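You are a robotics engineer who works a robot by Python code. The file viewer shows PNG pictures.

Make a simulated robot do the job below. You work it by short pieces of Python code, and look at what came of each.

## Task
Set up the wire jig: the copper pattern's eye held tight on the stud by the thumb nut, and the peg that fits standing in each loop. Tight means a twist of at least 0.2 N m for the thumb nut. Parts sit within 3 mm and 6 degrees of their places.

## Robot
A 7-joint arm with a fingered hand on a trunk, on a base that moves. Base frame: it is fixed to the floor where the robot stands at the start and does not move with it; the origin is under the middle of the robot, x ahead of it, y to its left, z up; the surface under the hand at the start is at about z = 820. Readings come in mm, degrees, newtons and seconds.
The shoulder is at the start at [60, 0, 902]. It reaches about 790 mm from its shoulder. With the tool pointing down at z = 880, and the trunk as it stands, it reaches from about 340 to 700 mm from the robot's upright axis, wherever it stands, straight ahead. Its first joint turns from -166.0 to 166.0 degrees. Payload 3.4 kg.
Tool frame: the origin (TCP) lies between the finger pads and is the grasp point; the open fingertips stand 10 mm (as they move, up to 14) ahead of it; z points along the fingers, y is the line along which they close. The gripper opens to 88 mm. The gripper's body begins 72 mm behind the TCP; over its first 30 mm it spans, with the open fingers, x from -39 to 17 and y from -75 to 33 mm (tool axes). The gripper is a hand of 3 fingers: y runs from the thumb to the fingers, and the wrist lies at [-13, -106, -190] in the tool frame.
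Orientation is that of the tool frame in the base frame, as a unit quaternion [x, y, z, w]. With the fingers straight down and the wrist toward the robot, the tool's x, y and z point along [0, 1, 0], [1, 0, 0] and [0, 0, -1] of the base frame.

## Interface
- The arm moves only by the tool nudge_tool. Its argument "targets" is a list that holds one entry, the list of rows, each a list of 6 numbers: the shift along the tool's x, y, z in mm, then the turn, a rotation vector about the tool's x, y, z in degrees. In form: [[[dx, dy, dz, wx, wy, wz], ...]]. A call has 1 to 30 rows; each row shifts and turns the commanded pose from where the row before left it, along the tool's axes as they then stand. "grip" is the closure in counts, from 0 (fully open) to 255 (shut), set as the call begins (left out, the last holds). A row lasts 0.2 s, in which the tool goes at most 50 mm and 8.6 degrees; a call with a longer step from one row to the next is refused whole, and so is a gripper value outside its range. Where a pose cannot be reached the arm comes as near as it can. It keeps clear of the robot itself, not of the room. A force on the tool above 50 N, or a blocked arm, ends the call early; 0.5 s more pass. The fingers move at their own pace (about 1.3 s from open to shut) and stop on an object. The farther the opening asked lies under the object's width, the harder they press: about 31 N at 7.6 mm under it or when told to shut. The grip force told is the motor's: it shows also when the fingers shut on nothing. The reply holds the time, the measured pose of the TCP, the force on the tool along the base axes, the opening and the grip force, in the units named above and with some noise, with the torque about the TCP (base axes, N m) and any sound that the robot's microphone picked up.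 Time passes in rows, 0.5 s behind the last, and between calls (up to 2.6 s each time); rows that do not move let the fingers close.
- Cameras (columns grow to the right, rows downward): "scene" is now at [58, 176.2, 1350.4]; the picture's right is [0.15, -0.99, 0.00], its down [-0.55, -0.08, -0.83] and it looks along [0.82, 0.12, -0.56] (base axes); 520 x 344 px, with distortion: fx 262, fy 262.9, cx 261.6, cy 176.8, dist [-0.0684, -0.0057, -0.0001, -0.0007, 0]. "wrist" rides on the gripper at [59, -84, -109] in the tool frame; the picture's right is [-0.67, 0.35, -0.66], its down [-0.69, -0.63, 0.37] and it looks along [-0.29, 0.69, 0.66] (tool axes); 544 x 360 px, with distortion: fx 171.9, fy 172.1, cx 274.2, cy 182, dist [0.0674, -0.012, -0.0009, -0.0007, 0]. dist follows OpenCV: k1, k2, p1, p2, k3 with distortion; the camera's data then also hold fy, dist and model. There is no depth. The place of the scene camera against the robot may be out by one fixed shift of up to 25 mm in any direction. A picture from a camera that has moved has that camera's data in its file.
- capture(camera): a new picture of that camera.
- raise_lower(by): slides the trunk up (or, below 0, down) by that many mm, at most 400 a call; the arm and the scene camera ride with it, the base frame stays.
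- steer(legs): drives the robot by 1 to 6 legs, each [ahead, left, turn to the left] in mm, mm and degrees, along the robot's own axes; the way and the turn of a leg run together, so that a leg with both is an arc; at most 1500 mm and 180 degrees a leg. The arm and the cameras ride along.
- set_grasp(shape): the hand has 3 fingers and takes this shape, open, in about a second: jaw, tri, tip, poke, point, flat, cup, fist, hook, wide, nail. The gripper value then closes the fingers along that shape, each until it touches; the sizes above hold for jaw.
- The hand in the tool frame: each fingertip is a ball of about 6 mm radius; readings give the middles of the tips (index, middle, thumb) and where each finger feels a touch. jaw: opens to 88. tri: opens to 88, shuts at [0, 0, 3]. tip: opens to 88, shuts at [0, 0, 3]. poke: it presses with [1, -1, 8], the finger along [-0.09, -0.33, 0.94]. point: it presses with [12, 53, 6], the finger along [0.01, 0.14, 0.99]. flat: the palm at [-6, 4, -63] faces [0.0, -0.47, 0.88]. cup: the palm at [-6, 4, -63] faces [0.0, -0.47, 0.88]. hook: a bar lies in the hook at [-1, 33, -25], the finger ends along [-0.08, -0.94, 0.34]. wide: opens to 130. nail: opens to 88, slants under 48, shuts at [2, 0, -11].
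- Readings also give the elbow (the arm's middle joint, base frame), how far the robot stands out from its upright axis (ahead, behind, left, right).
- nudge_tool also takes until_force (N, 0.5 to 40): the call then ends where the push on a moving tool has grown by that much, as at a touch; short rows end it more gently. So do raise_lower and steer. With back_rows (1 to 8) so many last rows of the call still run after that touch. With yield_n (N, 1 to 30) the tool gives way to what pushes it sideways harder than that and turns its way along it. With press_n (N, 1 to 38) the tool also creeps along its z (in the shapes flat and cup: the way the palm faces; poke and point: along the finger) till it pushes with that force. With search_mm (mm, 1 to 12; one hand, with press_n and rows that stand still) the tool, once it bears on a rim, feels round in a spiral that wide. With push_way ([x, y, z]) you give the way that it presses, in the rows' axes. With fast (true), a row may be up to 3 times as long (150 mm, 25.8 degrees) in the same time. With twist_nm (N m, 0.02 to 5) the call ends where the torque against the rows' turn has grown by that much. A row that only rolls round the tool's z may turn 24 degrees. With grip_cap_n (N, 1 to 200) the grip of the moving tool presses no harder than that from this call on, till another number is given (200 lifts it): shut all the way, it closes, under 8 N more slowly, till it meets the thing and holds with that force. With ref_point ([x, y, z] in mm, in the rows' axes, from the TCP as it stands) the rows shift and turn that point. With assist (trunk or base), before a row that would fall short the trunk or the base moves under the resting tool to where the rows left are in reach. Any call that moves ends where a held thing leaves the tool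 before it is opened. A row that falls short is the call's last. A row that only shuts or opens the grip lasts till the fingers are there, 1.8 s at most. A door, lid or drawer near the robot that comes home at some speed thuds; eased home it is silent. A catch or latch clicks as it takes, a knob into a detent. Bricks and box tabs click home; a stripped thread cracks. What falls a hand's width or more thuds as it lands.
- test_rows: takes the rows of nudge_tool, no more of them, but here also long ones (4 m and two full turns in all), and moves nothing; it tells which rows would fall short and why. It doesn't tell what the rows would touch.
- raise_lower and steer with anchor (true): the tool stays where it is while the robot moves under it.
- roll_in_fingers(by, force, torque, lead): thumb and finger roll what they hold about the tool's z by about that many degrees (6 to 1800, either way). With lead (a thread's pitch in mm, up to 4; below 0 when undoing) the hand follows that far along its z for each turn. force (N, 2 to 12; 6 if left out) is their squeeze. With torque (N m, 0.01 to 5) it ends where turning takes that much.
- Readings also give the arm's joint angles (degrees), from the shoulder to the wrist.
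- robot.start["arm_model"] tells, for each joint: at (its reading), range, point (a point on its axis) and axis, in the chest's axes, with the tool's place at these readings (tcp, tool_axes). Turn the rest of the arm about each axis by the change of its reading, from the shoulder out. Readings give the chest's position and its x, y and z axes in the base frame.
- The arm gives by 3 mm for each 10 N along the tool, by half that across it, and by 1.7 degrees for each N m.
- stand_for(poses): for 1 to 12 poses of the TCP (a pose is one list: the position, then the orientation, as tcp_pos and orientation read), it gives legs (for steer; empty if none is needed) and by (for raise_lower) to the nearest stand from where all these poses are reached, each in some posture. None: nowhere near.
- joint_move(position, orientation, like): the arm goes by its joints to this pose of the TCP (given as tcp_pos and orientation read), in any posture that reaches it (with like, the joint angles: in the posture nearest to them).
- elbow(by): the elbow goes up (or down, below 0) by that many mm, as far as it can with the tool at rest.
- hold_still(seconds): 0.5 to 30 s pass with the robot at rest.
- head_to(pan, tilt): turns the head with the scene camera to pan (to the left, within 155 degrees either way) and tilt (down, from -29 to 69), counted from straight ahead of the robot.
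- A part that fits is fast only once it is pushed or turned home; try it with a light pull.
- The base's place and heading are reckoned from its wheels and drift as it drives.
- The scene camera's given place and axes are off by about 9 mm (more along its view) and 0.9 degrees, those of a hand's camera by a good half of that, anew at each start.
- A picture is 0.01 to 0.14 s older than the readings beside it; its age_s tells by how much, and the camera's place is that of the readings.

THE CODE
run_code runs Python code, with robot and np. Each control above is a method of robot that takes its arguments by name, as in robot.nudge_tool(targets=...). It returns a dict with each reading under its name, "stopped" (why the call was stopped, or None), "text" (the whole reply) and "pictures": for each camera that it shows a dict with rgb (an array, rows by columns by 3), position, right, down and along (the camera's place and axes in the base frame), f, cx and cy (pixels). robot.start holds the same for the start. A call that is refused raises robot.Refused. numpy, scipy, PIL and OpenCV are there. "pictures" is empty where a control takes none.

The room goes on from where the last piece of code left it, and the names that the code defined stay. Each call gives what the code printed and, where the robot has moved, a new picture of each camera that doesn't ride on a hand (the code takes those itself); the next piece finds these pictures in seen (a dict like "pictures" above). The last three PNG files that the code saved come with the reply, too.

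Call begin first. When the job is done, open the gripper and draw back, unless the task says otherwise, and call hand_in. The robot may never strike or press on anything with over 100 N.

Request:
begin()

```text
The code runs in /workdir/runs/start0.
clock: 0.0
tcp_pos: [446.3, -28.1, 1025.3]
orientation: [0.707, 0.707, 0.0, 0.0]
force: [0.4, 0.2, 0.3]
moment: [0.02, 0.02, 0.0]
grip_width: 87.6
gripper_force: 0.1
shape: jaw
fingertips: [[4.9, 49.2, 1.5], [-8.4, 49.9, 3.1], [0.2, -50.3, 1.1]]
joint angles: [2.6, -12.7, -4.7, 99.4, 4.2, 56.6, -8.6]
elbow: [33.6, -1.5, 1165.1]
trunk travel left (down, up): [-375.0, 215.0]
robot x, y, heading: [-1.6, -0.7, -0.2]
stands out: [511.0, 245.0, 246.0, 236.0]
chest position: [-0.7, 0.8, 901.8]
chest axes: [[1.0, 0.0, 0.0006], [0.0, 1.0, -0.0005], [-0.0006, 0.0005, 1.0]]
head pan, tilt: [8.4, 33.9]
at 0 s; pictures: scene
```

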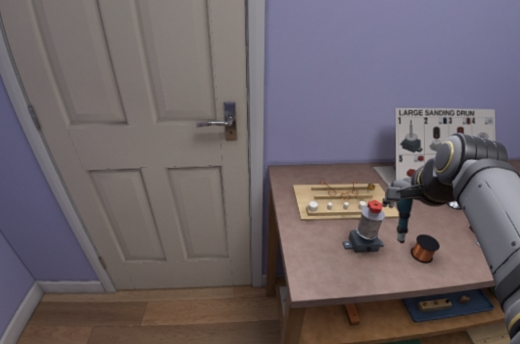

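```python
from PIL import Image
import cv2, json
print(robot.start.keys())
print(robot.start['text'])
print(robot.start['arm_model'])
def save(p,name,scale=2,crop=None):
    im=Image.fromarray(np.asarray(p['rgb']).astype(np.uint8))
    if crop: im=im.crop(crop)
    im=im.resize((int(im.width*scale),int(im.height*scale)),Image.BICUBIC)
    im.save(name)
r=robot.capture(camera='wrist')
print(r['text'])
pw=r['pictures']['wrist']; print({k:v for k,v in pw.items() if k!='rgb'})
save(pw,'w.png',2)
r=robot.capture(camera='scene')
ps=r['pictures']['scene'];print({k:v for k,v in ps.items() if k!='rgb'})
save(ps,'s.png',5,(260,90,520,300))
```

```text
dict_keys(['stopped', 'text', 'clock', 'tcp_pos', 'orientation', 'force', 'moment', 'grip_width', 'gripper_force', 'shape', 'fingertips', 'joint angles', 'elbow', 'trunk travel left (down, up)', 'robot x, y, heading', 'stands out', 'chest position', 'chest axes', 'head pan, tilt', 'pictures', 'arm_model'])
clock: 0.0
tcp_pos: [446.3, -28.1, 1025.3]
orientation: [0.707, 0.707, 0.0, 0.0]
force: [0.4, 0.2, 0.3]
moment: [0.02, 0.02, 0.0]
grip_width: 87.6
gripper_force: 0.1
shape: jaw
fingertips: [[4.9, 49.2, 1.5], [-8.4, 49.9, 3.1], [0.2, -50.3, 1.1]]
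joint angles: [2.6, -12.7, -4.7, 99.4, 4.2, 56.6, -8.6]
elbow: [33.6, -1.5, 1165.1]
trunk travel left (down, up): [-375.0, 215.0]
robot x, y, heading: [-1.6, -0.7, -0.2]
stands out: [511.0, 245.0, 246.0, 236.0]
chest position: [-0.7, 0.8, 901.8]
chest axes: [[1.0, 0.0, 0.0006], [0.0, 1.0, -0.0005], [-0.0006, 0.0005, 1.0]]
head pan, tilt: [8.4, 33.9]
{'at': [2.58, -12.7, -4.68, 99.43, 4.16, 56.56, -8.62], 'range': [[-164.0, 164.0], [-84.0, 118.0], [-147.0, 147.0], [2.0, 147.0], [-164.0, 164.0], [-115.0, 115.0], [-172.0, 172.0]], 'point': [[60.4, -0.4, -153.2], [60.5, -0.4, 0.3], [43.4, 0.3, 76.5], [36.6, -2.3, 261.8], [133.1, -15.1, 301.6], [342.3, -41.6, 313.3], [384.4, -41.5, 257.4]], 'axis': [[-0.0006, 0.0005, -1.0], [0.045, 0.999, 0.0005], [-0.2191, 0.0094, 0.9756], [0.1243, 0.9921, 0.0184], [0.9906, -0.1252, 0.0557], [0.1198, 0.9886, 0.0908], [0.6013, 0.0005, -0.799]], 'slides': [False, False, False, False, False, False, False], 'tcp': [448.1, -28.7, 123.5], 'tool_axes': [[0.0001, 1.0, 0.0007], [1.0, -0.0001, -0.0007], [-0.0007, 0.0007, -1.0]]}
taken
{'position': array([ 364.3,   30.8, 1134.8]), 'right': array([ 0.349 , -0.6697,  0.6555]), 'down': array([-0.629 , -0.686 , -0.3659]), 'along': array([ 0.6947, -0.2846, -0.6606]), 'f': 171.9, 'cx': 274.2, 'cy': 182.0, 'fy': 172.1, 'dist': array([ 0.0674, -0.012 , -0.0009, -0.0007,  0.    ]), 'model': 'radial', 'age_s': 0.042}
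{'position': array([  58. ,  176.2, 1350.4]), 'right': array([ 1.460e-01, -9.893e-01,  6.000e-04]), 'down': array([-0.5506, -0.0817, -0.8307]), 'along': array([ 0.8219,  0.1209, -0.5567]), 'f': 262.0, 'cx': 261.6, 'cy': 176.8, 'fy': 262.9, 'dist': array([-0.0684, -0.0057, -0.0001, -0.0007,  0.    ]), 'model': 'radial', 'age_s': 0.037}
at 0 s; pictures: w.png, s.png
```

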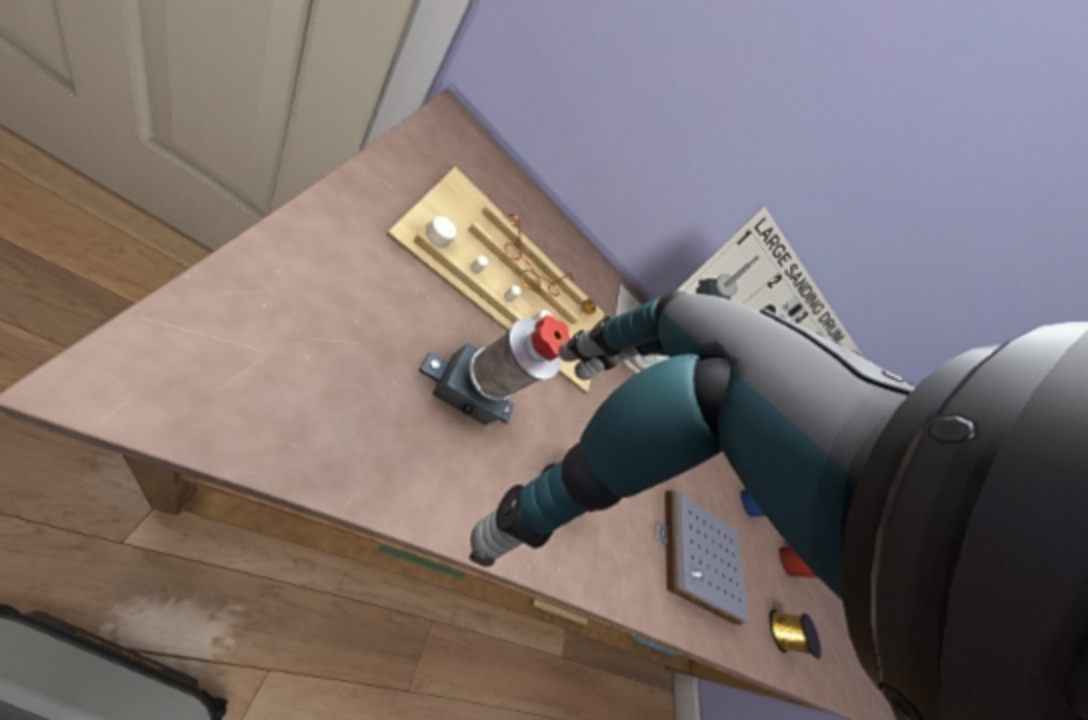

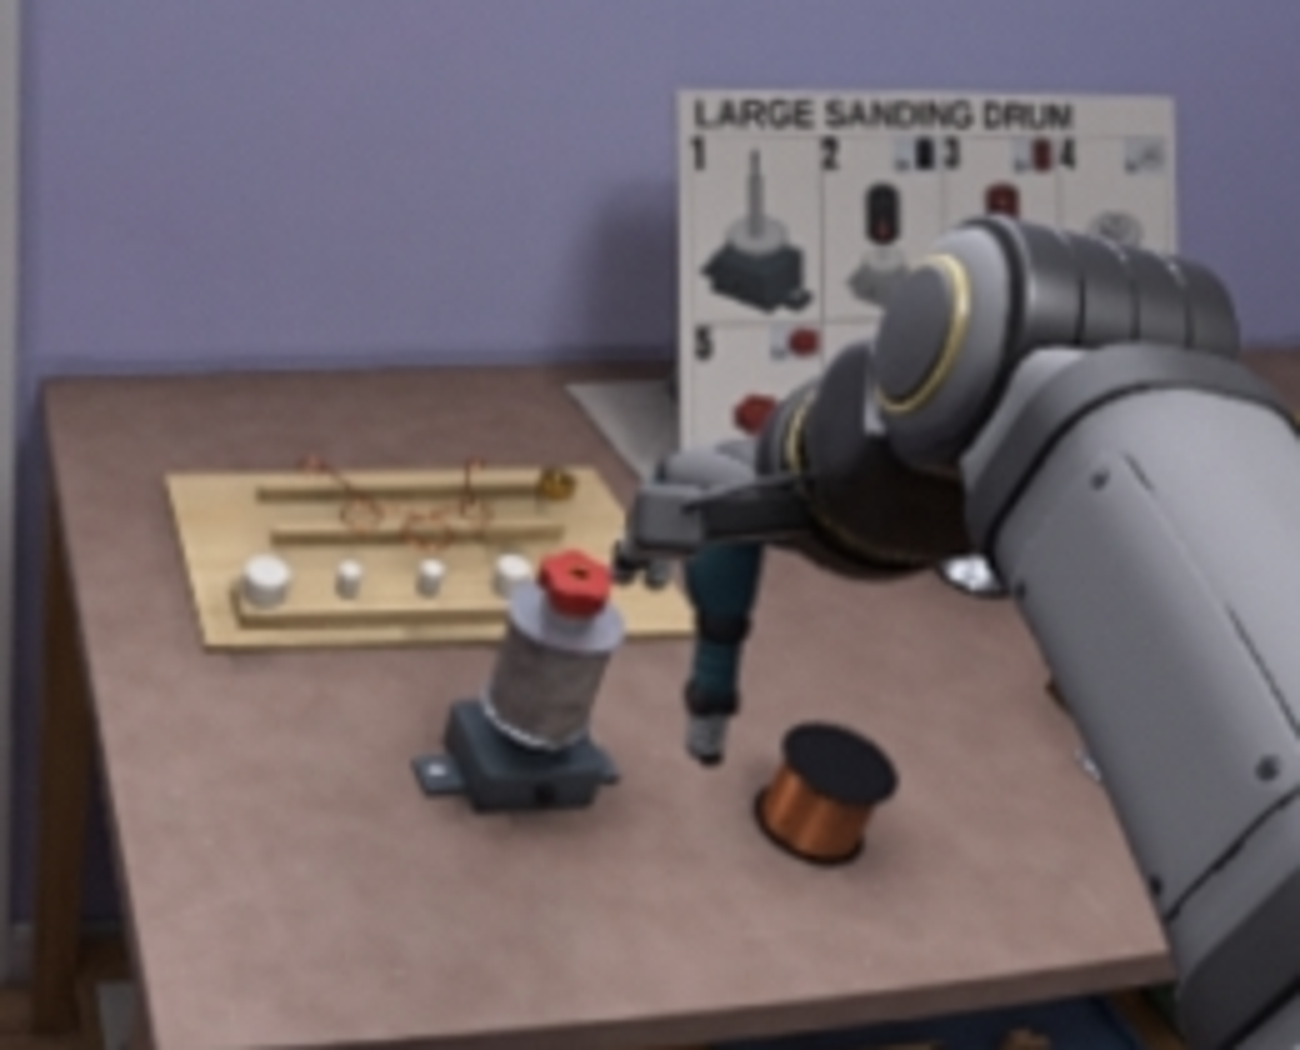

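```python
from scipy.spatial.transform import Rotation as Rot
np.set_printoptions(precision=2,suppress=True,linewidth=150)
def K(p): return np.array([[p['f'],0,p['cx']],[0,p['fy'],p['cy']],[0,0,1.]])
def Rc(p): return np.stack([p['right'],p['down'],p['along']],1)
def ray(p,uv):
    u=cv2.undistortPointsIter(np.array([[uv]],float),K(p),np.array(p['dist'],float),None,None,(3,100,1e-9))[0,0]
    d=Rc(p)@np.array([u[0],u[1],1.]); return np.array(p['position'],float),d/np.linalg.norm(d)
def onz(p,uv,z):
    o,d=ray(p,uv); return o+d*(z-o[2])/d[2]
def proj(p,P):
    P=np.atleast_2d(np.array(P,float)); c=(P-p['position'])@Rc(p)
    return cv2.projectPoints(c.reshape(-1,1,3),np.zeros(3),np.zeros(3),K(p),np.array(p['dist'],float))[0].reshape(-1,2)
def tri(obs):
    A=np.zeros((3,3));b=np.zeros(3)
    for p,uv in obs:
        o,d=ray(p,uv);M=np.eye(3)-np.outer(d,d);A+=M;b+=M@o
    X=np.linalg.solve(A,b)
    return X,[proj(p,X)[0]-np.array(uv) for p,uv in obs]
for n,uv in dict(tl=(455,167),l=(389,232),br=(587,390),jig1=(672,491),jig2=(672,588),jig3=(745,621),jig4=(740,535),gold=(790,640),drum=(470,395),corner=(0,407),corner2=(447,90)).items():
    print(n,onz(pw,(uv[0]/2,uv[1]/2),820))
for n,uv in dict(tl=(165,475),l=(205,645),corner2=(45,380),spool=(810,825),drum=(525,780)).items():
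    print(n,onz(ps,(260+uv[0]/5,90+uv[1]/5),820))
print(tri([(pw,(550/2,336/2)),(ps,(260+578/5,90+572/5))]))
r=robot.head_to(pan=-30,tilt=40)
print(r['text'])
```

```text
tl [840.62 168.4  820.  ]
l [660.59 136.56 820.  ]
br [ 715.81 -179.95  820.  ]
jig1 [ 694.9  -401.64  820.  ]
jig2 [ 563.27 -421.35  820.  ]
jig3 [ 607.97 -607.65  820.  ]
jig4 [ 742.79 -607.41  820.  ]
gold [ 645.7  -755.78  820.  ]
drum [573.23 -41.75 820.  ]
corner [385.51 147.15 820.  ]
corner2 [962.57 269.15 820.  ]
tl [806.59 175.86 820.  ]
l [638.18 144.24 820.  ]
corner2 [919.4  273.95 820.  ]
spool [ 543.95 -171.81  820.  ]
drum [557.23 -26.91 820.  ]
(array([692.67, -72.  , 857.39]), [array([-0.17,  0.51]), array([-0.2 , -0.44])])
clock: 1.4
tcp_pos: [446.8, -27.8, 1025.2]
orientation: [0.707, 0.707, 0.001, 0.0]
force: [0.2, 0.0, -0.4]
moment: [-0.01, 0.02, 0.01]
grip_width: 87.6
gripper_force: 0.1
shape: jaw
fingertips: [[4.9, 49.2, 1.5], [-8.4, 49.9, 3.1], [0.2, -50.3, 1.1]]
joint angles: [2.6, -12.7, -4.6, 99.4, 4.1, 56.5, -8.5]
elbow: [33.6, -1.5, 1165.1]
trunk travel left (down, up): [-375.0, 215.0]
robot x, y, heading: [-1.6, -0.7, -0.2]
stands out: [511.0, 245.0, 240.0, 236.0]
chest position: [-0.7, 0.8, 901.8]
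chest axes: [[1.0, 0.0, 0.0006], [0.0, 1.0, -0.0005], [-0.0006, 0.0005, 1.0]]
head pan, tilt: [-30.1, 40.0]
at 1 s; pictures: scene
```

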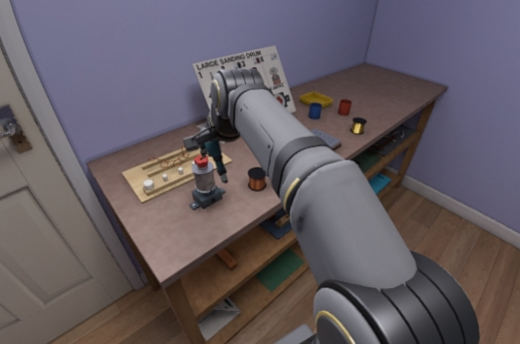

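```python
S={'r':r}
def upd(r):
    if 'tcp_pos' in r: S['r']=r
    return r
def pose():
    r=S['r']; return np.array(r['tcp_pos'],float),Rot.from_quat(r['orientation'])
def brief(r=None):
    r=r or S['r']
    print('t',r['clock'],'stop',r['stopped'],'pos',r['tcp_pos'],'q',r['orientation'],'F',r['force'],'M',r['moment'],'w',r['grip_width'],'gf',r['gripper_force'])
def Rdown(yaw=0):
    return Rot.from_euler('z',yaw,degrees=True)*Rot.from_matrix(np.array([[0,1,0],[1,0,0],[0,0,-1.]]).T)
def rows_to(P,R,step=30,astep=6,frm=None):
    p0,R0=frm or pose()
    P=np.array(P,float); R=R if R is not None else R0
    rv=(R0.inv()*R).as_rotvec()
    n=int(max(1,np.ceil(np.linalg.norm(P-p0)/step),np.ceil(np.degrees(np.linalg.norm(rv))/astep)))
    rows=[];Rk=R0
    for k in range(n):
        d=Rk.inv().apply((P-p0)/n)
        rows.append([float(x) for x in list(d)+list(np.degrees(rv/n))])
        Rk=Rk*Rot.from_rotvec(rv/n)
    return rows
def goto(P,R=None,step=30,astep=6,quiet=False,**kw):
    rows=rows_to(P,R,step,astep)
    while rows:
        r=upd(robot.nudge_tool(targets=[rows[:30]],**kw)); rows=rows[30:]
        if r['stopped']: break
    if not quiet: brief(r)
    return r
PICS={}
def cap(cam,name=None):
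    p=robot.capture(camera=cam)['pictures'][cam]
    p['pose']=pose()
    if name: PICS[name]=p
    return p
print(robot.test_rows(targets=[rows_to([480,-330,1030],Rdown(0))])['text'])
r=goto([480,-330,1030],Rdown(0)); print(r['text'])
save(cap('wrist','w1'),'w.png',2)
upd(robot.head_to(pan=-15,tilt=40));
save(cap('scene','s1'),'s.png',2.5)
```

```text
every row is in reach
fingertips at the last pose, as now bent (base frame): [[529.0, -326.0, 1029.0], [530.0, -340.0, 1028.0], [430.0, -331.0, 1030.0]]
t 4.3 stop None pos [480.6, -330.6, 1029.1] q [0.707, 0.707, 0.0, 0.0] F [1.1, -0.3, -0.2] M [0.01, 0.04, -0.01] w 87.7 gf 0.2
clock: 4.3
tcp_pos: [480.6, -330.6, 1029.1]
orientation: [0.707, 0.707, 0.0, 0.0]
force: [1.1, -0.3, -0.2]
moment: [0.01, 0.04, -0.01]
grip_width: 87.7
gripper_force: 0.2
shape: jaw
fingertips: [[4.9, 49.2, 1.5], [-8.4, 49.9, 3.1], [0.2, -50.3, 1.1]]
joint angles: [37.5, 37.1, -24.8, 36.6, 44.2, 84.5, -49.4]
elbow: [193.9, -121.4, 1092.0]
joints allow a turn about the tool's z of: [90.0, 0.0]
trunk travel left (down, up): [-375.0, 215.0]
robot x, y, heading: [-1.6, -0.7, -0.2]
stands out: [545.0, 245.0, 239.0, 393.0]
chest position: [-0.4, 0.3, 901.8]
chest axes: [[1.0, 0.0, 0.0003], [0.0, 1.0, 0.0001], [-0.0003, -0.0001, 1.0]]
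head pan, tilt: [-30.1, 40.0]
at 5 s; pictures: scene, w.png, s.png
```

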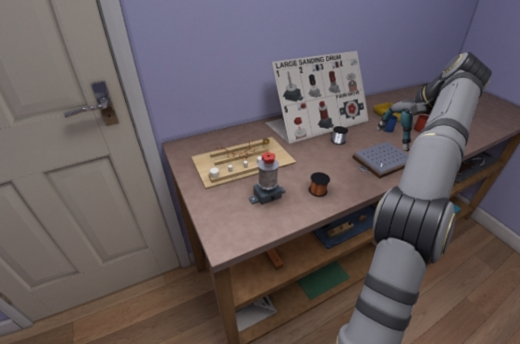

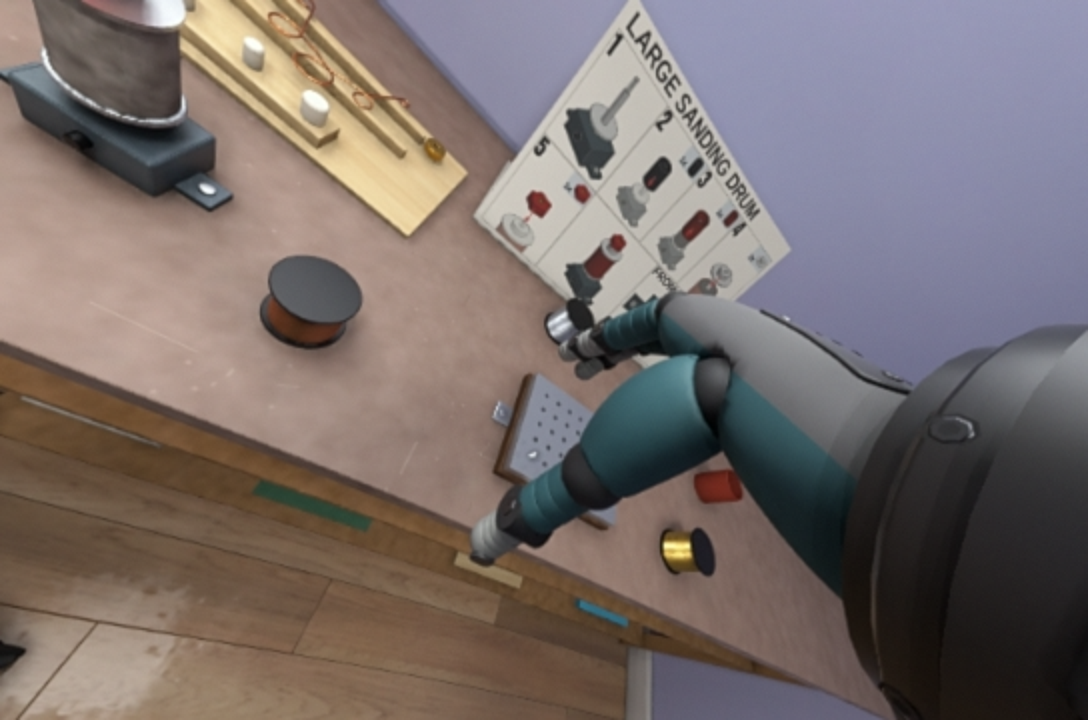

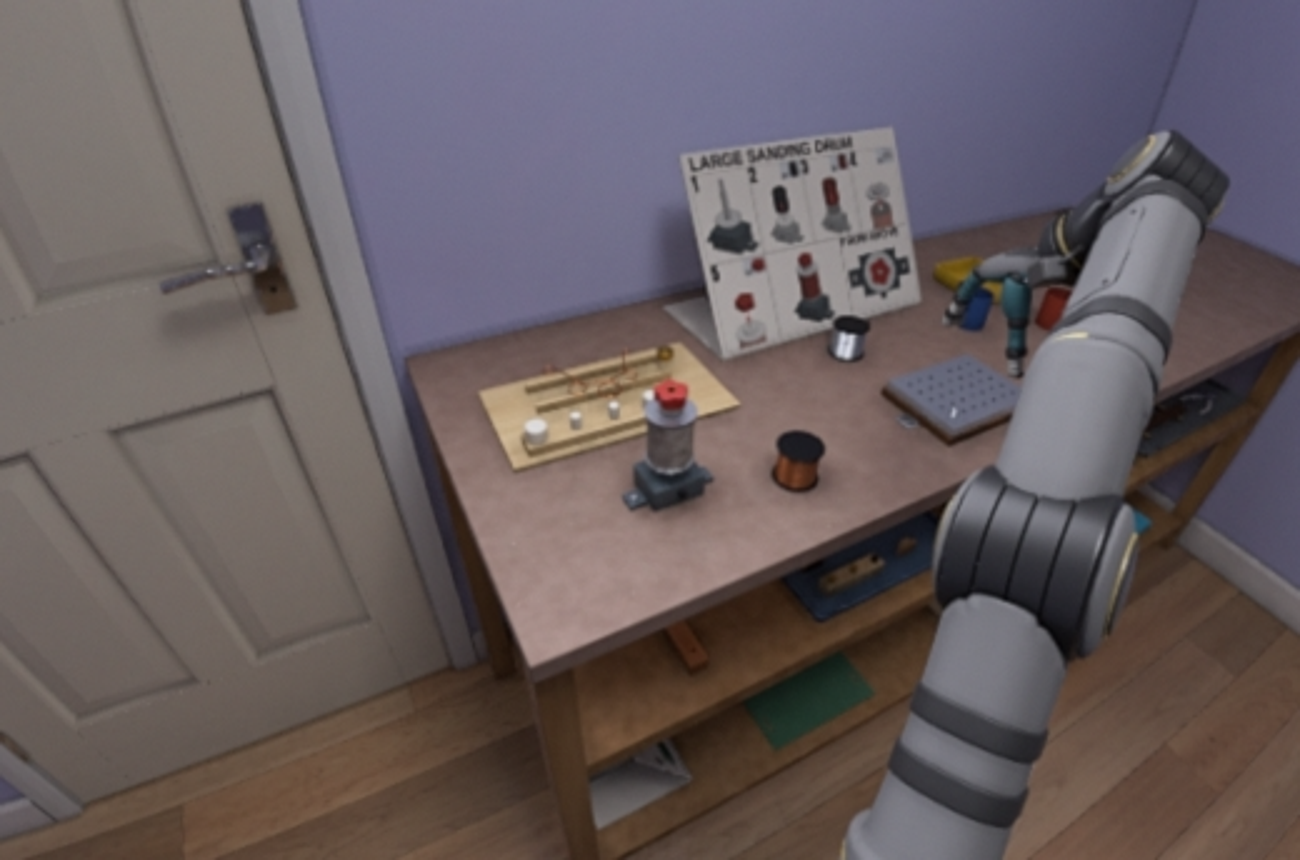

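```python
w1=PICS['w1'];s1=PICS['s1']
def h(u,v,s=2): return ((u+.5)/s-.5,(v+.5)/s-.5)
print('tray br',tri([(pw,h(587,390)),(w1,h(409,236)),(s1,h(738,402,2.5))]))
print('nut',tri([(pw,h(588,306)),(w1,h(434,150)),(s1,h(665,353,2.5))]))
print('bolt',tri([(pw,h(505,410)),(w1,h(207,189))]))
print('jig tl',tri([(pw,h(674,492)),(w1,h(535,374)),(s1,h(886,383,2.5))]))
print('jig bl',tri([(pw,h(679,583)),(w1,h(505,468)),(s1,h(952,435,2.5))]))
print('gold top',tri([(pw,h(812,636)),(w1,h(704,552))]))
print('knob',tri([(pw,h(555,335)),(s1,h(672,389,2.5))]))
for uv in [(530,668),(990,472),(1299,335),(408,357),(1060,210)]:
    print(onz(s1,h(*uv,2.5),820))
```

```text
tray br (array([ 719.1 , -174.65,  812.5 ]), [array([-2.39, -0.88]), array([-1.05,  0.97]), array([ 1.62, -2.32])])
nut (array([ 851.34, -106.17,  825.52]), [array([-2.08, -0.2 ]), array([-1.56,  1.68]), array([ 0.99, -3.11])])
bolt (array([585.39, -81.4 , 828.49]), [array([ 0.41, -0.53]), array([-0.74,  0.65])])
jig tl (array([ 693.69, -391.86,  821.87]), [array([-2.05, -1.81]), array([-2.23,  0.1 ]), array([ 2.95, -2.06])])
jig bl (array([ 569.61, -416.17,  821.88]), [array([-3.55, -0.83]), array([-1.67, -1.68]), array([ 3.39, -2.55])])
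gold top (array([ 649.45, -735.08,  860.88]), [array([0.01, 0.01]), array([-0.02,  0.01])])
knob (array([739.71, -84.07, 827.6 ]), [array([-0.77, -0.84]), array([ 0.95, -0.17])])
[377.66 154.06 820.  ]
[ 490.46 -403.37  820.  ]
[  636.07 -1182.2    820.  ]
[930.11 269.2  820.  ]
[ 1203.47 -1142.08   820.  ]
at 5 s; pictures: none, as the robot has not moved
```

```python
r=goto([430,-120,1060],Rdown(0))
r=upd(robot.steer(legs=[[0,0,11.6],[40,-330,0]])); print(r['text'])
upd(robot.head_to(pan=0,tilt=69))
save(cap('scene','s2'),'s.png',2.5)
save(cap('wrist','w2'),'w.png',2)
```

```text
t 7.6 stop None pos [430.4, -120.1, 1062.2] q [0.707, 0.707, 0.0, 0.001] F [-0.7, 0.3, 0.0] M [-0.01, -0.02, 0.02] w 87.7 gf 0.2
clock: 10.6
tcp_pos: [554.8, -349.4, 1061.2]
orientation: [0.631, 0.776, 0.0, 0.001]
force: [-0.8, -0.1, 0.0]
moment: [-0.02, 0.01, -0.01]
grip_width: 87.7
gripper_force: 0.0
shape: jaw
fingertips: [[4.9, 49.2, 1.5], [-8.4, 49.9, 3.1], [0.2, -50.3, 1.1]]
joint angles: [8.3, -8.9, -15.8, 88.7, 13.3, 66.2, -26.4]
elbow: [161.2, -317.3, 1161.6]
trunk travel left (down, up): [-375.0, 215.0]
robot x, y, heading: [108.4, -321.6, 11.8]
stands out: [493.0, 269.0, 269.0, 267.0]
chest position: [107.9, -321.8, 901.6]
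chest axes: [[0.9788, 0.2048, 0.0006], [-0.2048, 0.9788, -0.0009], [-0.0008, 0.0008, 1.0]]
head pan, tilt: [-15.0, 40.0]
at 12 s; pictures: scene, s.png, w.png
```

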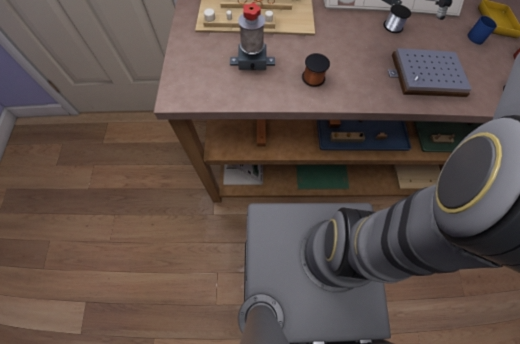

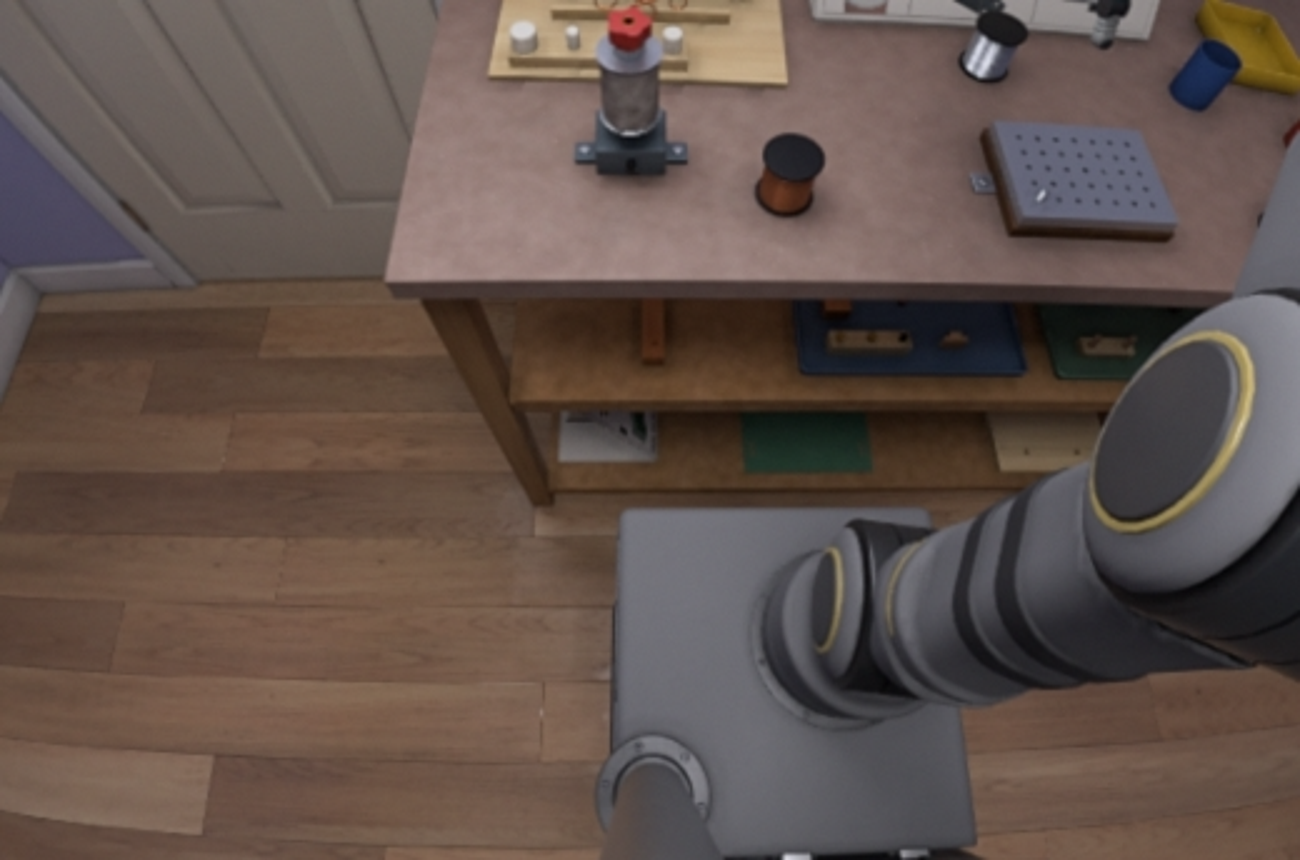

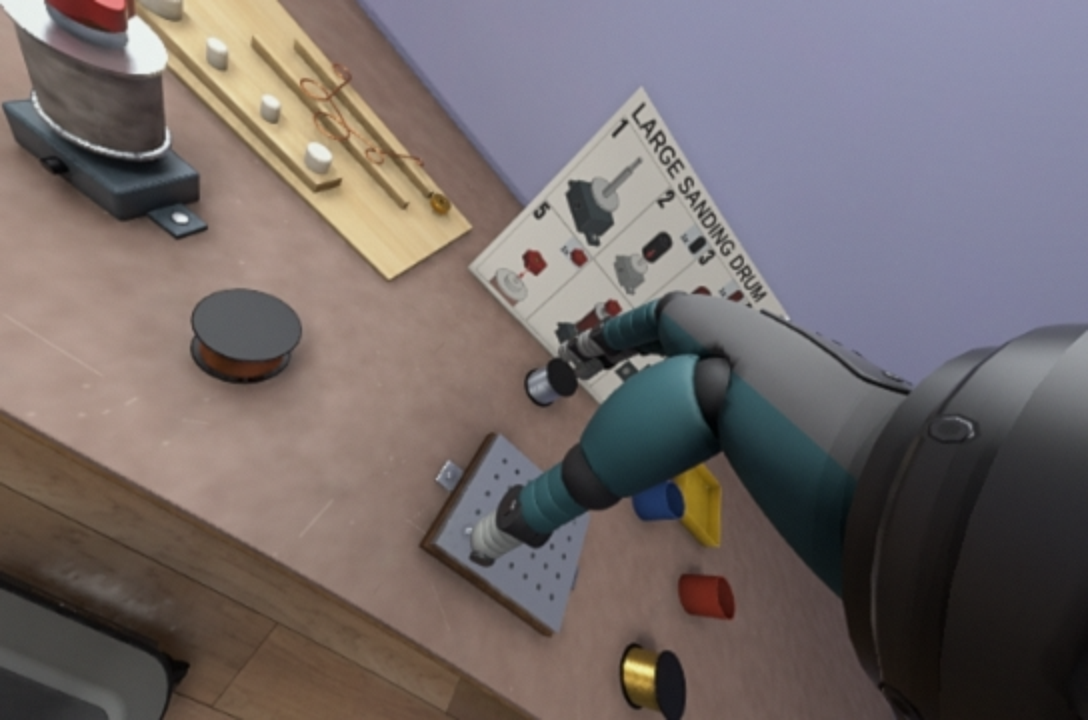

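```python
s2=PICS['s2']
def inrobot(P):
    x,y,a=S['r']['robot x, y, heading']
    return Rot.from_euler('z',-a,degrees=True).apply(np.array(P)-[x,y,0])
for n,uv,z in [('edgeL',(388,283),820),('edgeR',(1230,291),820),('leg',(542,503),0),('trunk',(640,509),700),('jigbl',(1016,222),835),('jigbr',(1177,226),835),('jigtl',(995,123),835),('jigtr',(1136,128),835),('trayl',(488,76),815),('trayr',(787,83),815)]:
    P=onz(s2,h(*uv,2.5),z);print(n,P,inrobot(P))
def q(R): return list(map(float,R.as_quat()))
for z in [835,900]:
  for yaw in [11.8,30]:
    print(robot.stand_for(poses=[[851,-106,z]+q(Rdown(yaw)),[770,0,z]+q(Rdown(yaw)),[600,-440,z]+q(Rdown(yaw))])['text'])
```

```text
edgeL [363.89 130.71 820.  ] [342.65 390.29 820.  ]
edgeR [ 520.99 -615.28  820.  ] [ 343.87 -372.06  820.  ]
leg [403.86 138.13   0.  ] [383.29 389.38   0.  ]
trunk [ 244.39 -116.62  700.  ] [175.09 172.63 700.  ]
jigbl [ 533.   -400.57  835.  ] [ 399.53 -164.35  835.  ]
jigbr [ 569.3  -557.21  835.  ] [ 403.03 -325.1   835.  ]
jigtl [ 653.23 -383.3   835.  ] [ 520.75 -172.02  835.  ]
jigtr [ 688.89 -530.6   835.  ] [ 525.54 -323.51  835.  ]
trayl [630.2  125.89 815.  ] [602.34 331.11 815.  ]
trayr [ 682.44 -178.11  815.  ] [591.31  22.86 815.  ]
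legs: [[75.0, 75.0, 0.0]]
by: 100.0
legs: [[75.0, 75.0, 0.0]]
by: 100.0
legs: [[75.0, 75.0, 0.0]]
by: 200.0
legs: [[75.0, 75.0, 0.0]]
by: 200.0
at 12 s; pictures: scene
```

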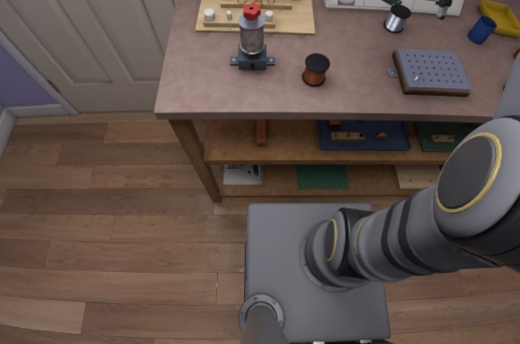

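```python
r=upd(robot.steer(legs=[[80,50,0]])); print(r['text'])
upd(robot.head_to(pan=0,tilt=50))
save(cap('scene','s3'),'s.png',2.5)
save(cap('wrist','w3'),'w.png',2)
```

```text
clock: 13.3
tcp_pos: [624.2, -281.6, 1061.5]
orientation: [0.63, 0.776, 0.001, 0.001]
force: [0.2, -0.6, -0.3]
moment: [-0.03, 0.01, 0.03]
grip_width: 87.7
gripper_force: 0.0
shape: jaw
fingertips: [[4.9, 49.2, 1.5], [-8.4, 49.9, 3.1], [0.2, -50.3, 1.1]]
joint angles: [8.3, -8.9, -15.8, 88.7, 13.3, 66.2, -26.4]
elbow: [231.6, -251.0, 1163.4]
trunk travel left (down, up): [-375.0, 215.0]
robot x, y, heading: [178.7, -252.9, 11.8]
stands out: [493.0, 275.0, 272.0, 279.0]
chest position: [178.5, -252.0, 903.0]
chest axes: [[0.9786, 0.2059, 0.0005], [-0.2059, 0.9786, -0.0004], [-0.0005, 0.0003, 1.0]]
head pan, tilt: [0.0, 68.7]
at 15 s; pictures: scene, s.png, w.png
```

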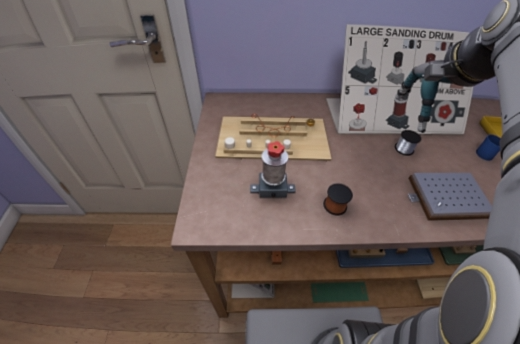

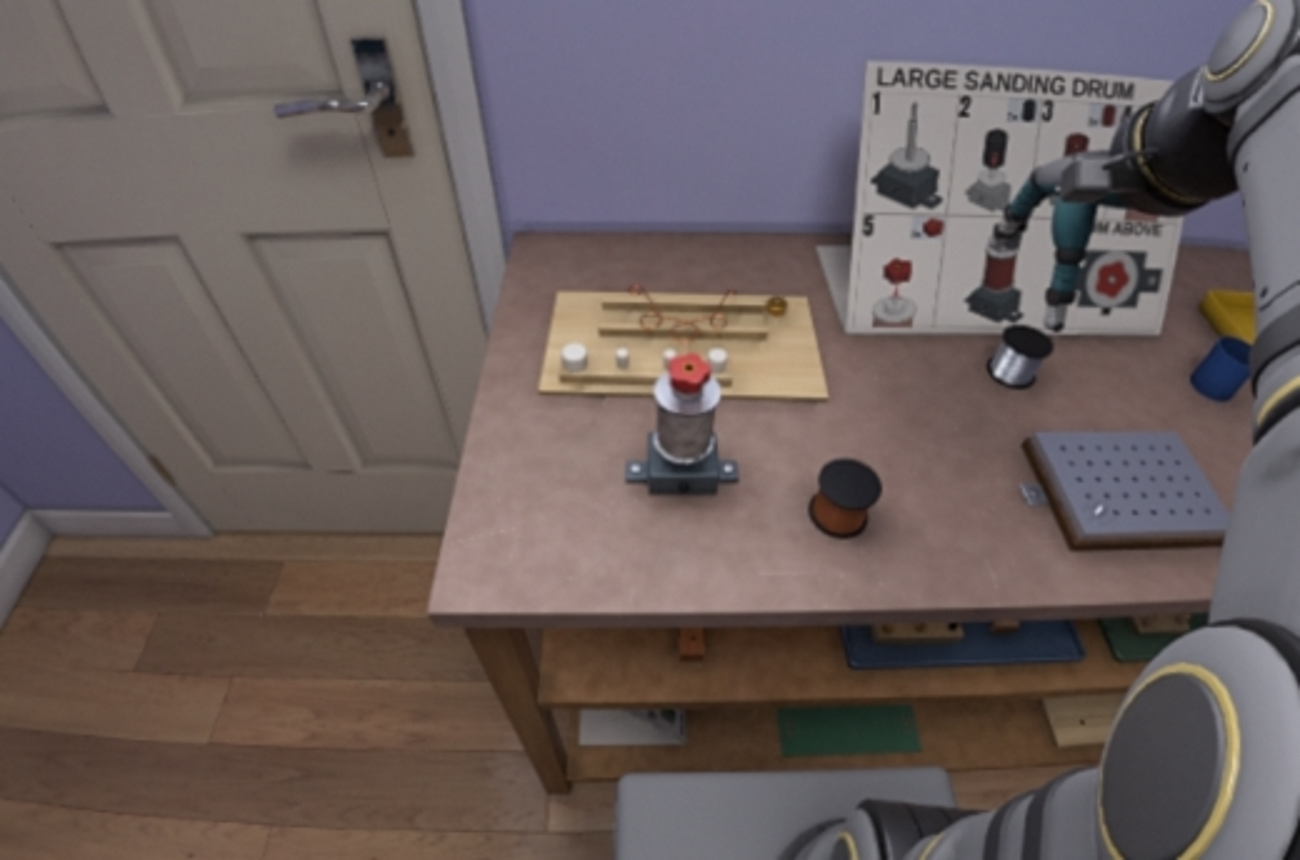

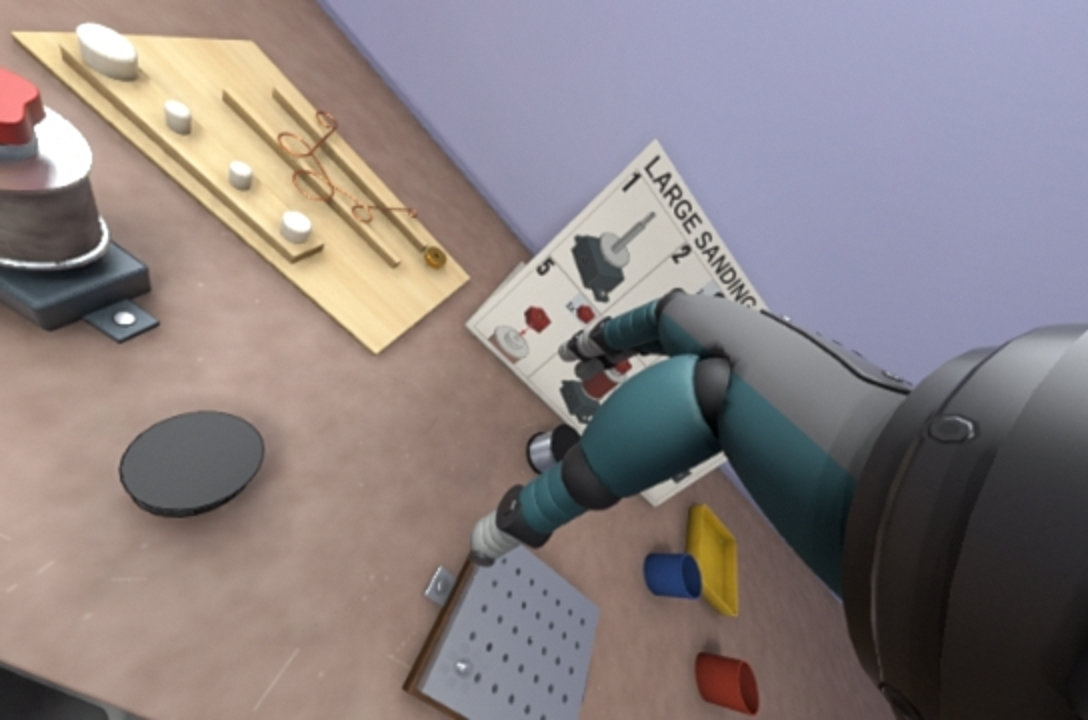

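```python
s3=PICS['s3'];w3=PICS['w3'];w2=PICS['w2']
HD=11.8; O=np.array([178.7,-252.9,0]); RT=Rot.from_euler('z',HD,degrees=True)
def W(u,v=None,z=None):
    if v is None: return O+RT.apply(np.array(u,float))
    return O+RT.apply([u,v,z])
def T(P): return RT.inv().apply(np.array(P,float)-O)
def RD(yaw=0): return Rdown(HD+yaw)
def tt(n,obs):
    X,res=tri(obs); print(n,T(X),np.round(res,1).tolist()); return X
tt('knob',[(pw,h(555,335)),(s1,h(672,389,2.5)),(s2,h(629,20,2.5)),(s3,h(689,367,2.5))])
tt('nut',[(pw,h(588,306)),(w1,h(434,150)),(w2,h(440,203)),(w3,h(435,256))])
tt('peg4',[(w1,h(316,100)),(w2,h(319,152)),(w3,h(296,221))])
tt('peg1',[(pw,h(443,228)),(w3,h(104,42))])
tt('trayBR',[(pw,h(587,390)),(w1,h(409,236)),(w2,h(390,280)),(w3,h(377,353))])
tt('signBL',[(w1,h(474,216)),(w2,h(470,268)),(w3,h(466,326))])
tt('signTL',[(pw,h(765,207)),(w2,h(642,87)),(w3,h(656,139))])
tt('stud',[(pw,h(697,574)),(w1,h(533,455)),(w2,h(468,531)),(w3,h(462,665))])
tt('spool',[(w1,h(315,289)),(w2,h(246,324)),(w3,h(192,461))])
print(T(pose()[0]))
```

```text
knob [444.17 127.12 938.8 ] [[-5.7, 2.4], [1.1, 0.2], [-0.0, -4.8], [1.1, -1.2]]
nut [687.55   3.39 833.68] [[0.2, -0.7], [0.5, 0.3], [-0.4, -0.3], [-0.4, 0.9]]
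peg4 [574.14  89.91 853.77] [[0.8, 1.5], [-0.5, -1.0], [-0.1, -0.3]]
peg1 [574.57 244.55 856.13] [[0.2, -0.8], [-0.3, 1.2]]
trayBR [541.87 -36.86 820.01] [[-0.0, -0.3], [0.8, 0.6], [-0.5, -0.7], [-0.3, 0.5]]
signBL [656.55 -82.08 818.87] [[0.5, 0.8], [-0.6, -0.6], [0.1, -0.3]]
signTL [ 797.87  -81.49 1083.97] [[0.3, -0.4], [-0.3, -0.4], [0.0, 0.9]]
stud [ 368.16 -264.32  842.57] [[-0.7, -1.2], [0.9, -0.3], [-0.4, 0.2], [-0.9, 2.5]]
spool [388.24 -17.09 860.09] [[1.9, 1.3], [-1.1, -0.4], [-1.0, -1.2]]
[ 430.08 -119.37 1061.5 ]
at 15 s; pictures: none, as the robot has not moved
```

```python
r=upd(robot.raise_lower(by=110)); brief()
print(robot.test_rows(targets=[rows_to(W(620,50,1000),RD(0))])['text'])
r=goto(W(620,50,1000),RD(0)); print(r['joint angles'],r['elbow'])
save(cap('wrist','t0'),'w0.png',2)
print(robot.test_rows(targets=[rows_to(W(640,50,920),RD(0))])['text'])
r=goto(W(640,50,920),RD(0)); print(r['joint angles'],r['elbow'])
save(cap('wrist','t1'),'w.png',3)
```

```text
t 16.4 stop None pos [623.6, -282.0, 1169.5] q [0.63, 0.776, 0.001, 0.001] F [-0.1, -0.6, -0.1] M [-0.02, 0.01, -0.01] w 87.7 gf 0.1
every row is in reach
fingertips at the last pose, as now bent (base frame): [[823.0, -63.0, 1000.0], [827.0, -77.0, 999.0], [727.0, -88.0, 1001.0]]
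t 19.5 stop None pos [775.8, -78.8, 1000.6] q [0.63, 0.776, 0.0, 0.001] F [-0.1, 0.5, -1.1] M [-0.01, 0.01, 0.01] w 87.7 gf 0.0
[-7.6, 26.2, -4.5, 77.3, -1.0, 39.6, 4.8] [375.4, -194.4, 1228.4]
every row is in reach
fingertips at the last pose, as now bent (base frame): [[842.0, -57.0, 919.0], [846.0, -71.0, 918.0], [746.0, -82.0, 920.0]]
t 20.8 stop None pos [794.0, -73.6, 920.3] q [0.63, 0.776, 0.0, 0.0] F [-0.4, -0.5, 0.0] M [0.03, 0.01, -0.01] w 87.7 gf 0.1
[-7.3, 35.0, -4.2, 78.9, -0.7, 29.2, 5.1] [406.3, -185.6, 1206.4]
at 21 s; pictures: scene, w0.png, w.png
```

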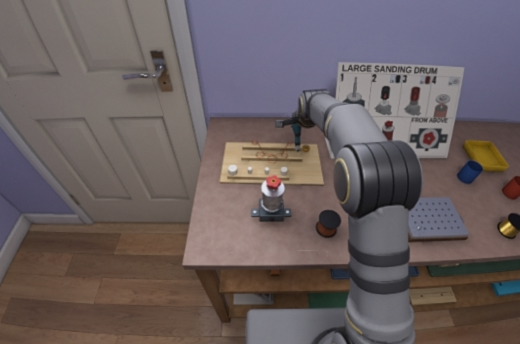

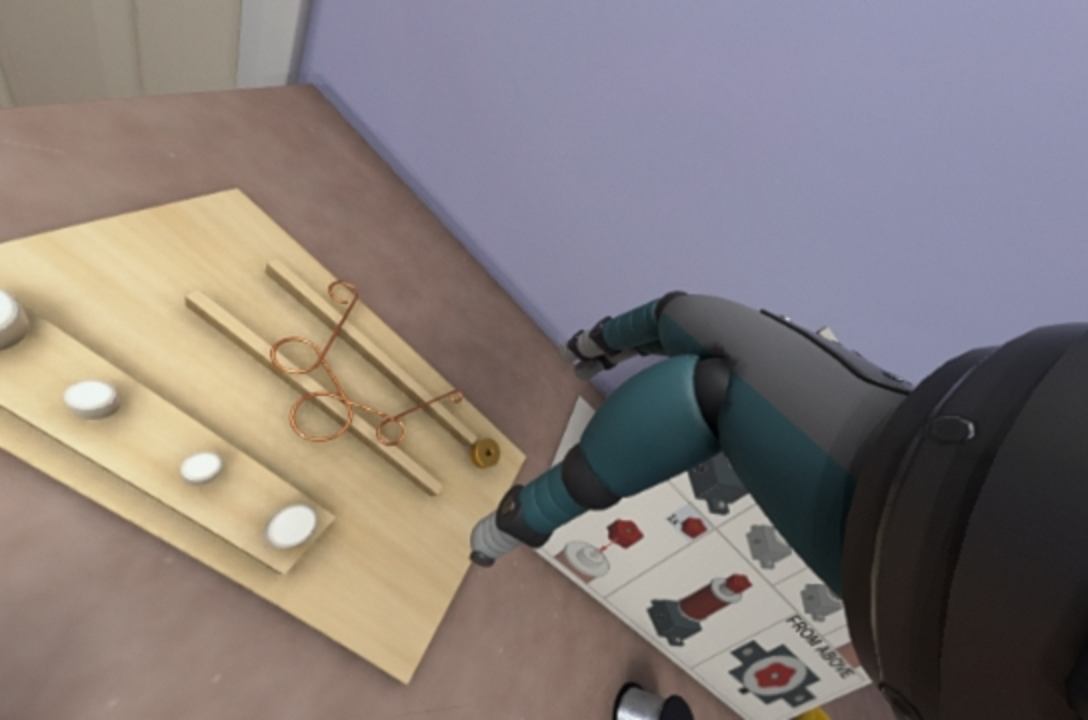

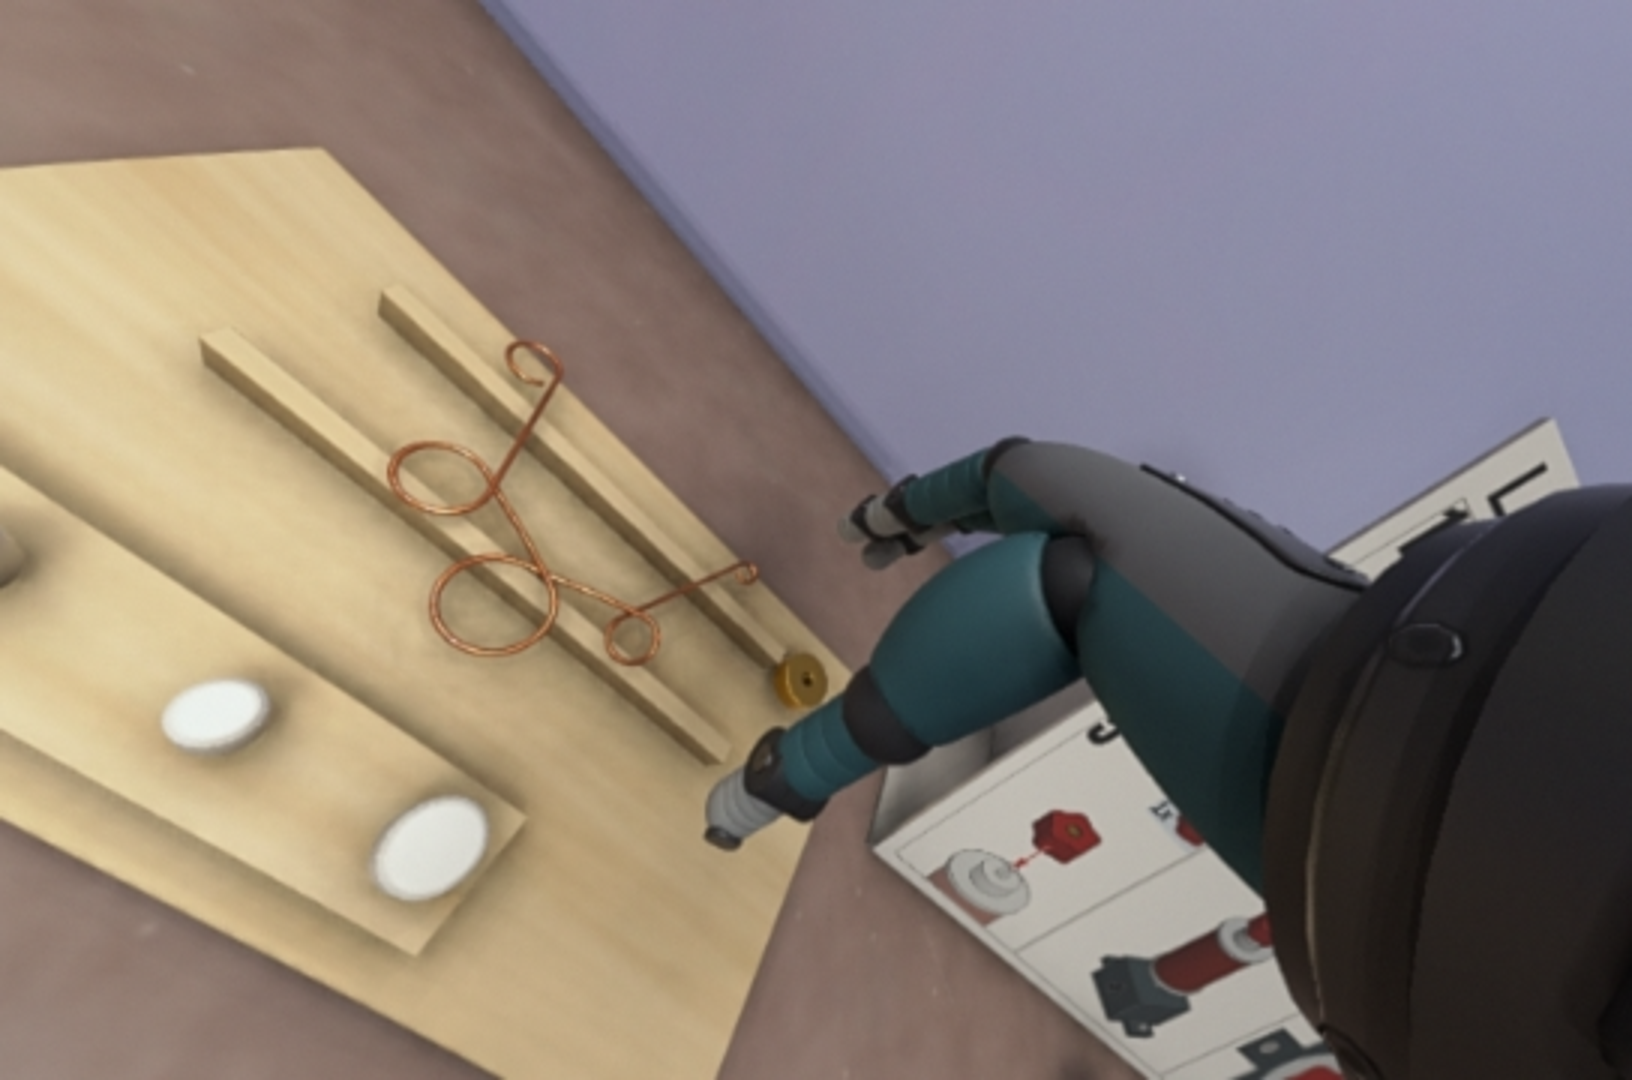

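```python
from PIL import ImageDraw
def ortho(p,z,u0,u1,v0,v1,s=6,grid=10,name=None,marks=None,interp=cv2.INTER_CUBIC):
    # image: up = +u, left = +v
    H=int((u1-u0)*s);Wd=int((v1-v0)*s)
    uu=u1-(np.arange(H)+.5)/s; vv=v1-(np.arange(Wd)+.5)/s
    U,V=np.meshgrid(uu,vv,indexing='ij')
    P=O+RT.apply(np.stack([U.ravel(),V.ravel(),np.full(U.size,z)],1))
    uv=fproj(p,P).astype(np.float32).reshape(H,Wd,2)
    im=cv2.remap(np.asarray(p['rgb']).astype(np.uint8),uv[...,0],uv[...,1],interp)
    if name is None: return im
    I=Image.fromarray(im);d=ImageDraw.Draw(I)
    if grid:
        for u in np.arange(np.ceil(u0/grid)*grid,u1,grid):
            y=(u1-u)*s; d.line([(0,y),(8,y)],fill=(0,0,255)); d.text((10,y-5),'%d'%u,fill=(0,0,255))
            for v in np.arange(np.ceil(v0/grid)*grid,v1,grid):
                x=(v1-v)*s; d.ellipse([x-1,y-1,x+1,y+1],fill=(0,0,255))
        for v in np.arange(np.ceil(v0/grid)*grid,v1,grid):
            x=(v1-v)*s; d.line([(x,0),(x,8)],fill=(0,0,255)); d.text((x-8,10),'%d'%v,fill=(0,0,255))
    for m in (marks or []):
        x=(v1-m[1])*s;y=(u1-m[0])*s;rr=(m[2] if len(m)>2 else .4)*s
        d.ellipse([x-rr,y-rr,x+rr,y+rr],outline=(0,200,0))
    if name!='': I.save(name)
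    return I
def fproj(p,P):
    c=(np.atleast_2d(P)-p['position'])@Rc(p)
    zz=np.maximum(c[:,2],1e-3)
    x=c[:,0]/zz;y=c[:,1]/zz;r2=np.minimum(x*x+y*y,4.5)
    k1,k2,p1,p2,k3=p['dist'];f=1+k1*r2+k2*r2*r2+k3*r2**3
    xd=x*f+2*p1*x*y+p2*(r2+2*x*x);yd=y*f+p1*(r2+2*y*y)+2*p2*x*y
    return np.stack([p['f']*xd+p['cx'],p['fy']*yd+p['cy']],1)
def still(t=0.5): return upd(robot.hold_still(seconds=t))
for n,(u,v,z,yaw) in dict(t2=(680,60,900,0),t3=(660,130,900,0),t4=(640,190,930,0),t5=(680,110,910,25),t6=(670,60,910,-25)).items():
    rows=rows_to(W(u,v,z),RD(yaw)); t=robot.test_rows(targets=[rows])['text']
    if 'every row' not in t: print(n,t); continue
    r=goto(W(u,v,z),RD(yaw)); still(); cap('wrist',n)
ortho(PICS['t2'],836,550,730,-20,220,6,name='a.png')
save(PICS['t3'],'b.png',2.5);save(PICS['t4'],'c.png',2.5)
```

```text
t 21.8 stop None pos [833.1, -55.1, 900.3] q [0.63, 0.776, -0.002, 0.0] F [-0.9, -0.7, 0.3] M [0.01, -0.02, -0.01] w 87.7 gf 0.0
t 23.4 stop None pos [798.8, 9.9, 900.7] q [0.63, 0.776, -0.001, 0.001] F [-0.4, -0.2, 0.1] M [-0.03, 0.02, 0.01] w 87.7 gf 0.0
t 25.1 stop None pos [764.8, 63.7, 930.4] q [0.633, 0.774, 0.001, -0.002] F [0.1, 1.0, -0.3] M [0.0, -0.03, 0.04] w 87.7 gf 0.0
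t 27.1 stop None pos [823.3, -6.2, 908.9] q [0.448, 0.894, 0.0, -0.003] F [-0.3, 0.1, 0.7] M [0.01, -0.01, -0.03] w 87.7 gf 0.1
t 30.0 stop None pos [821.8, -56.4, 910.2] q [0.782, 0.623, 0.001, -0.001] F [-0.1, 0.5, 0.1] M [0.0, 0.02, 0.02] w 87.7 gf 0.0
at 30 s; pictures: scene, a.png, b.png, c.png
```

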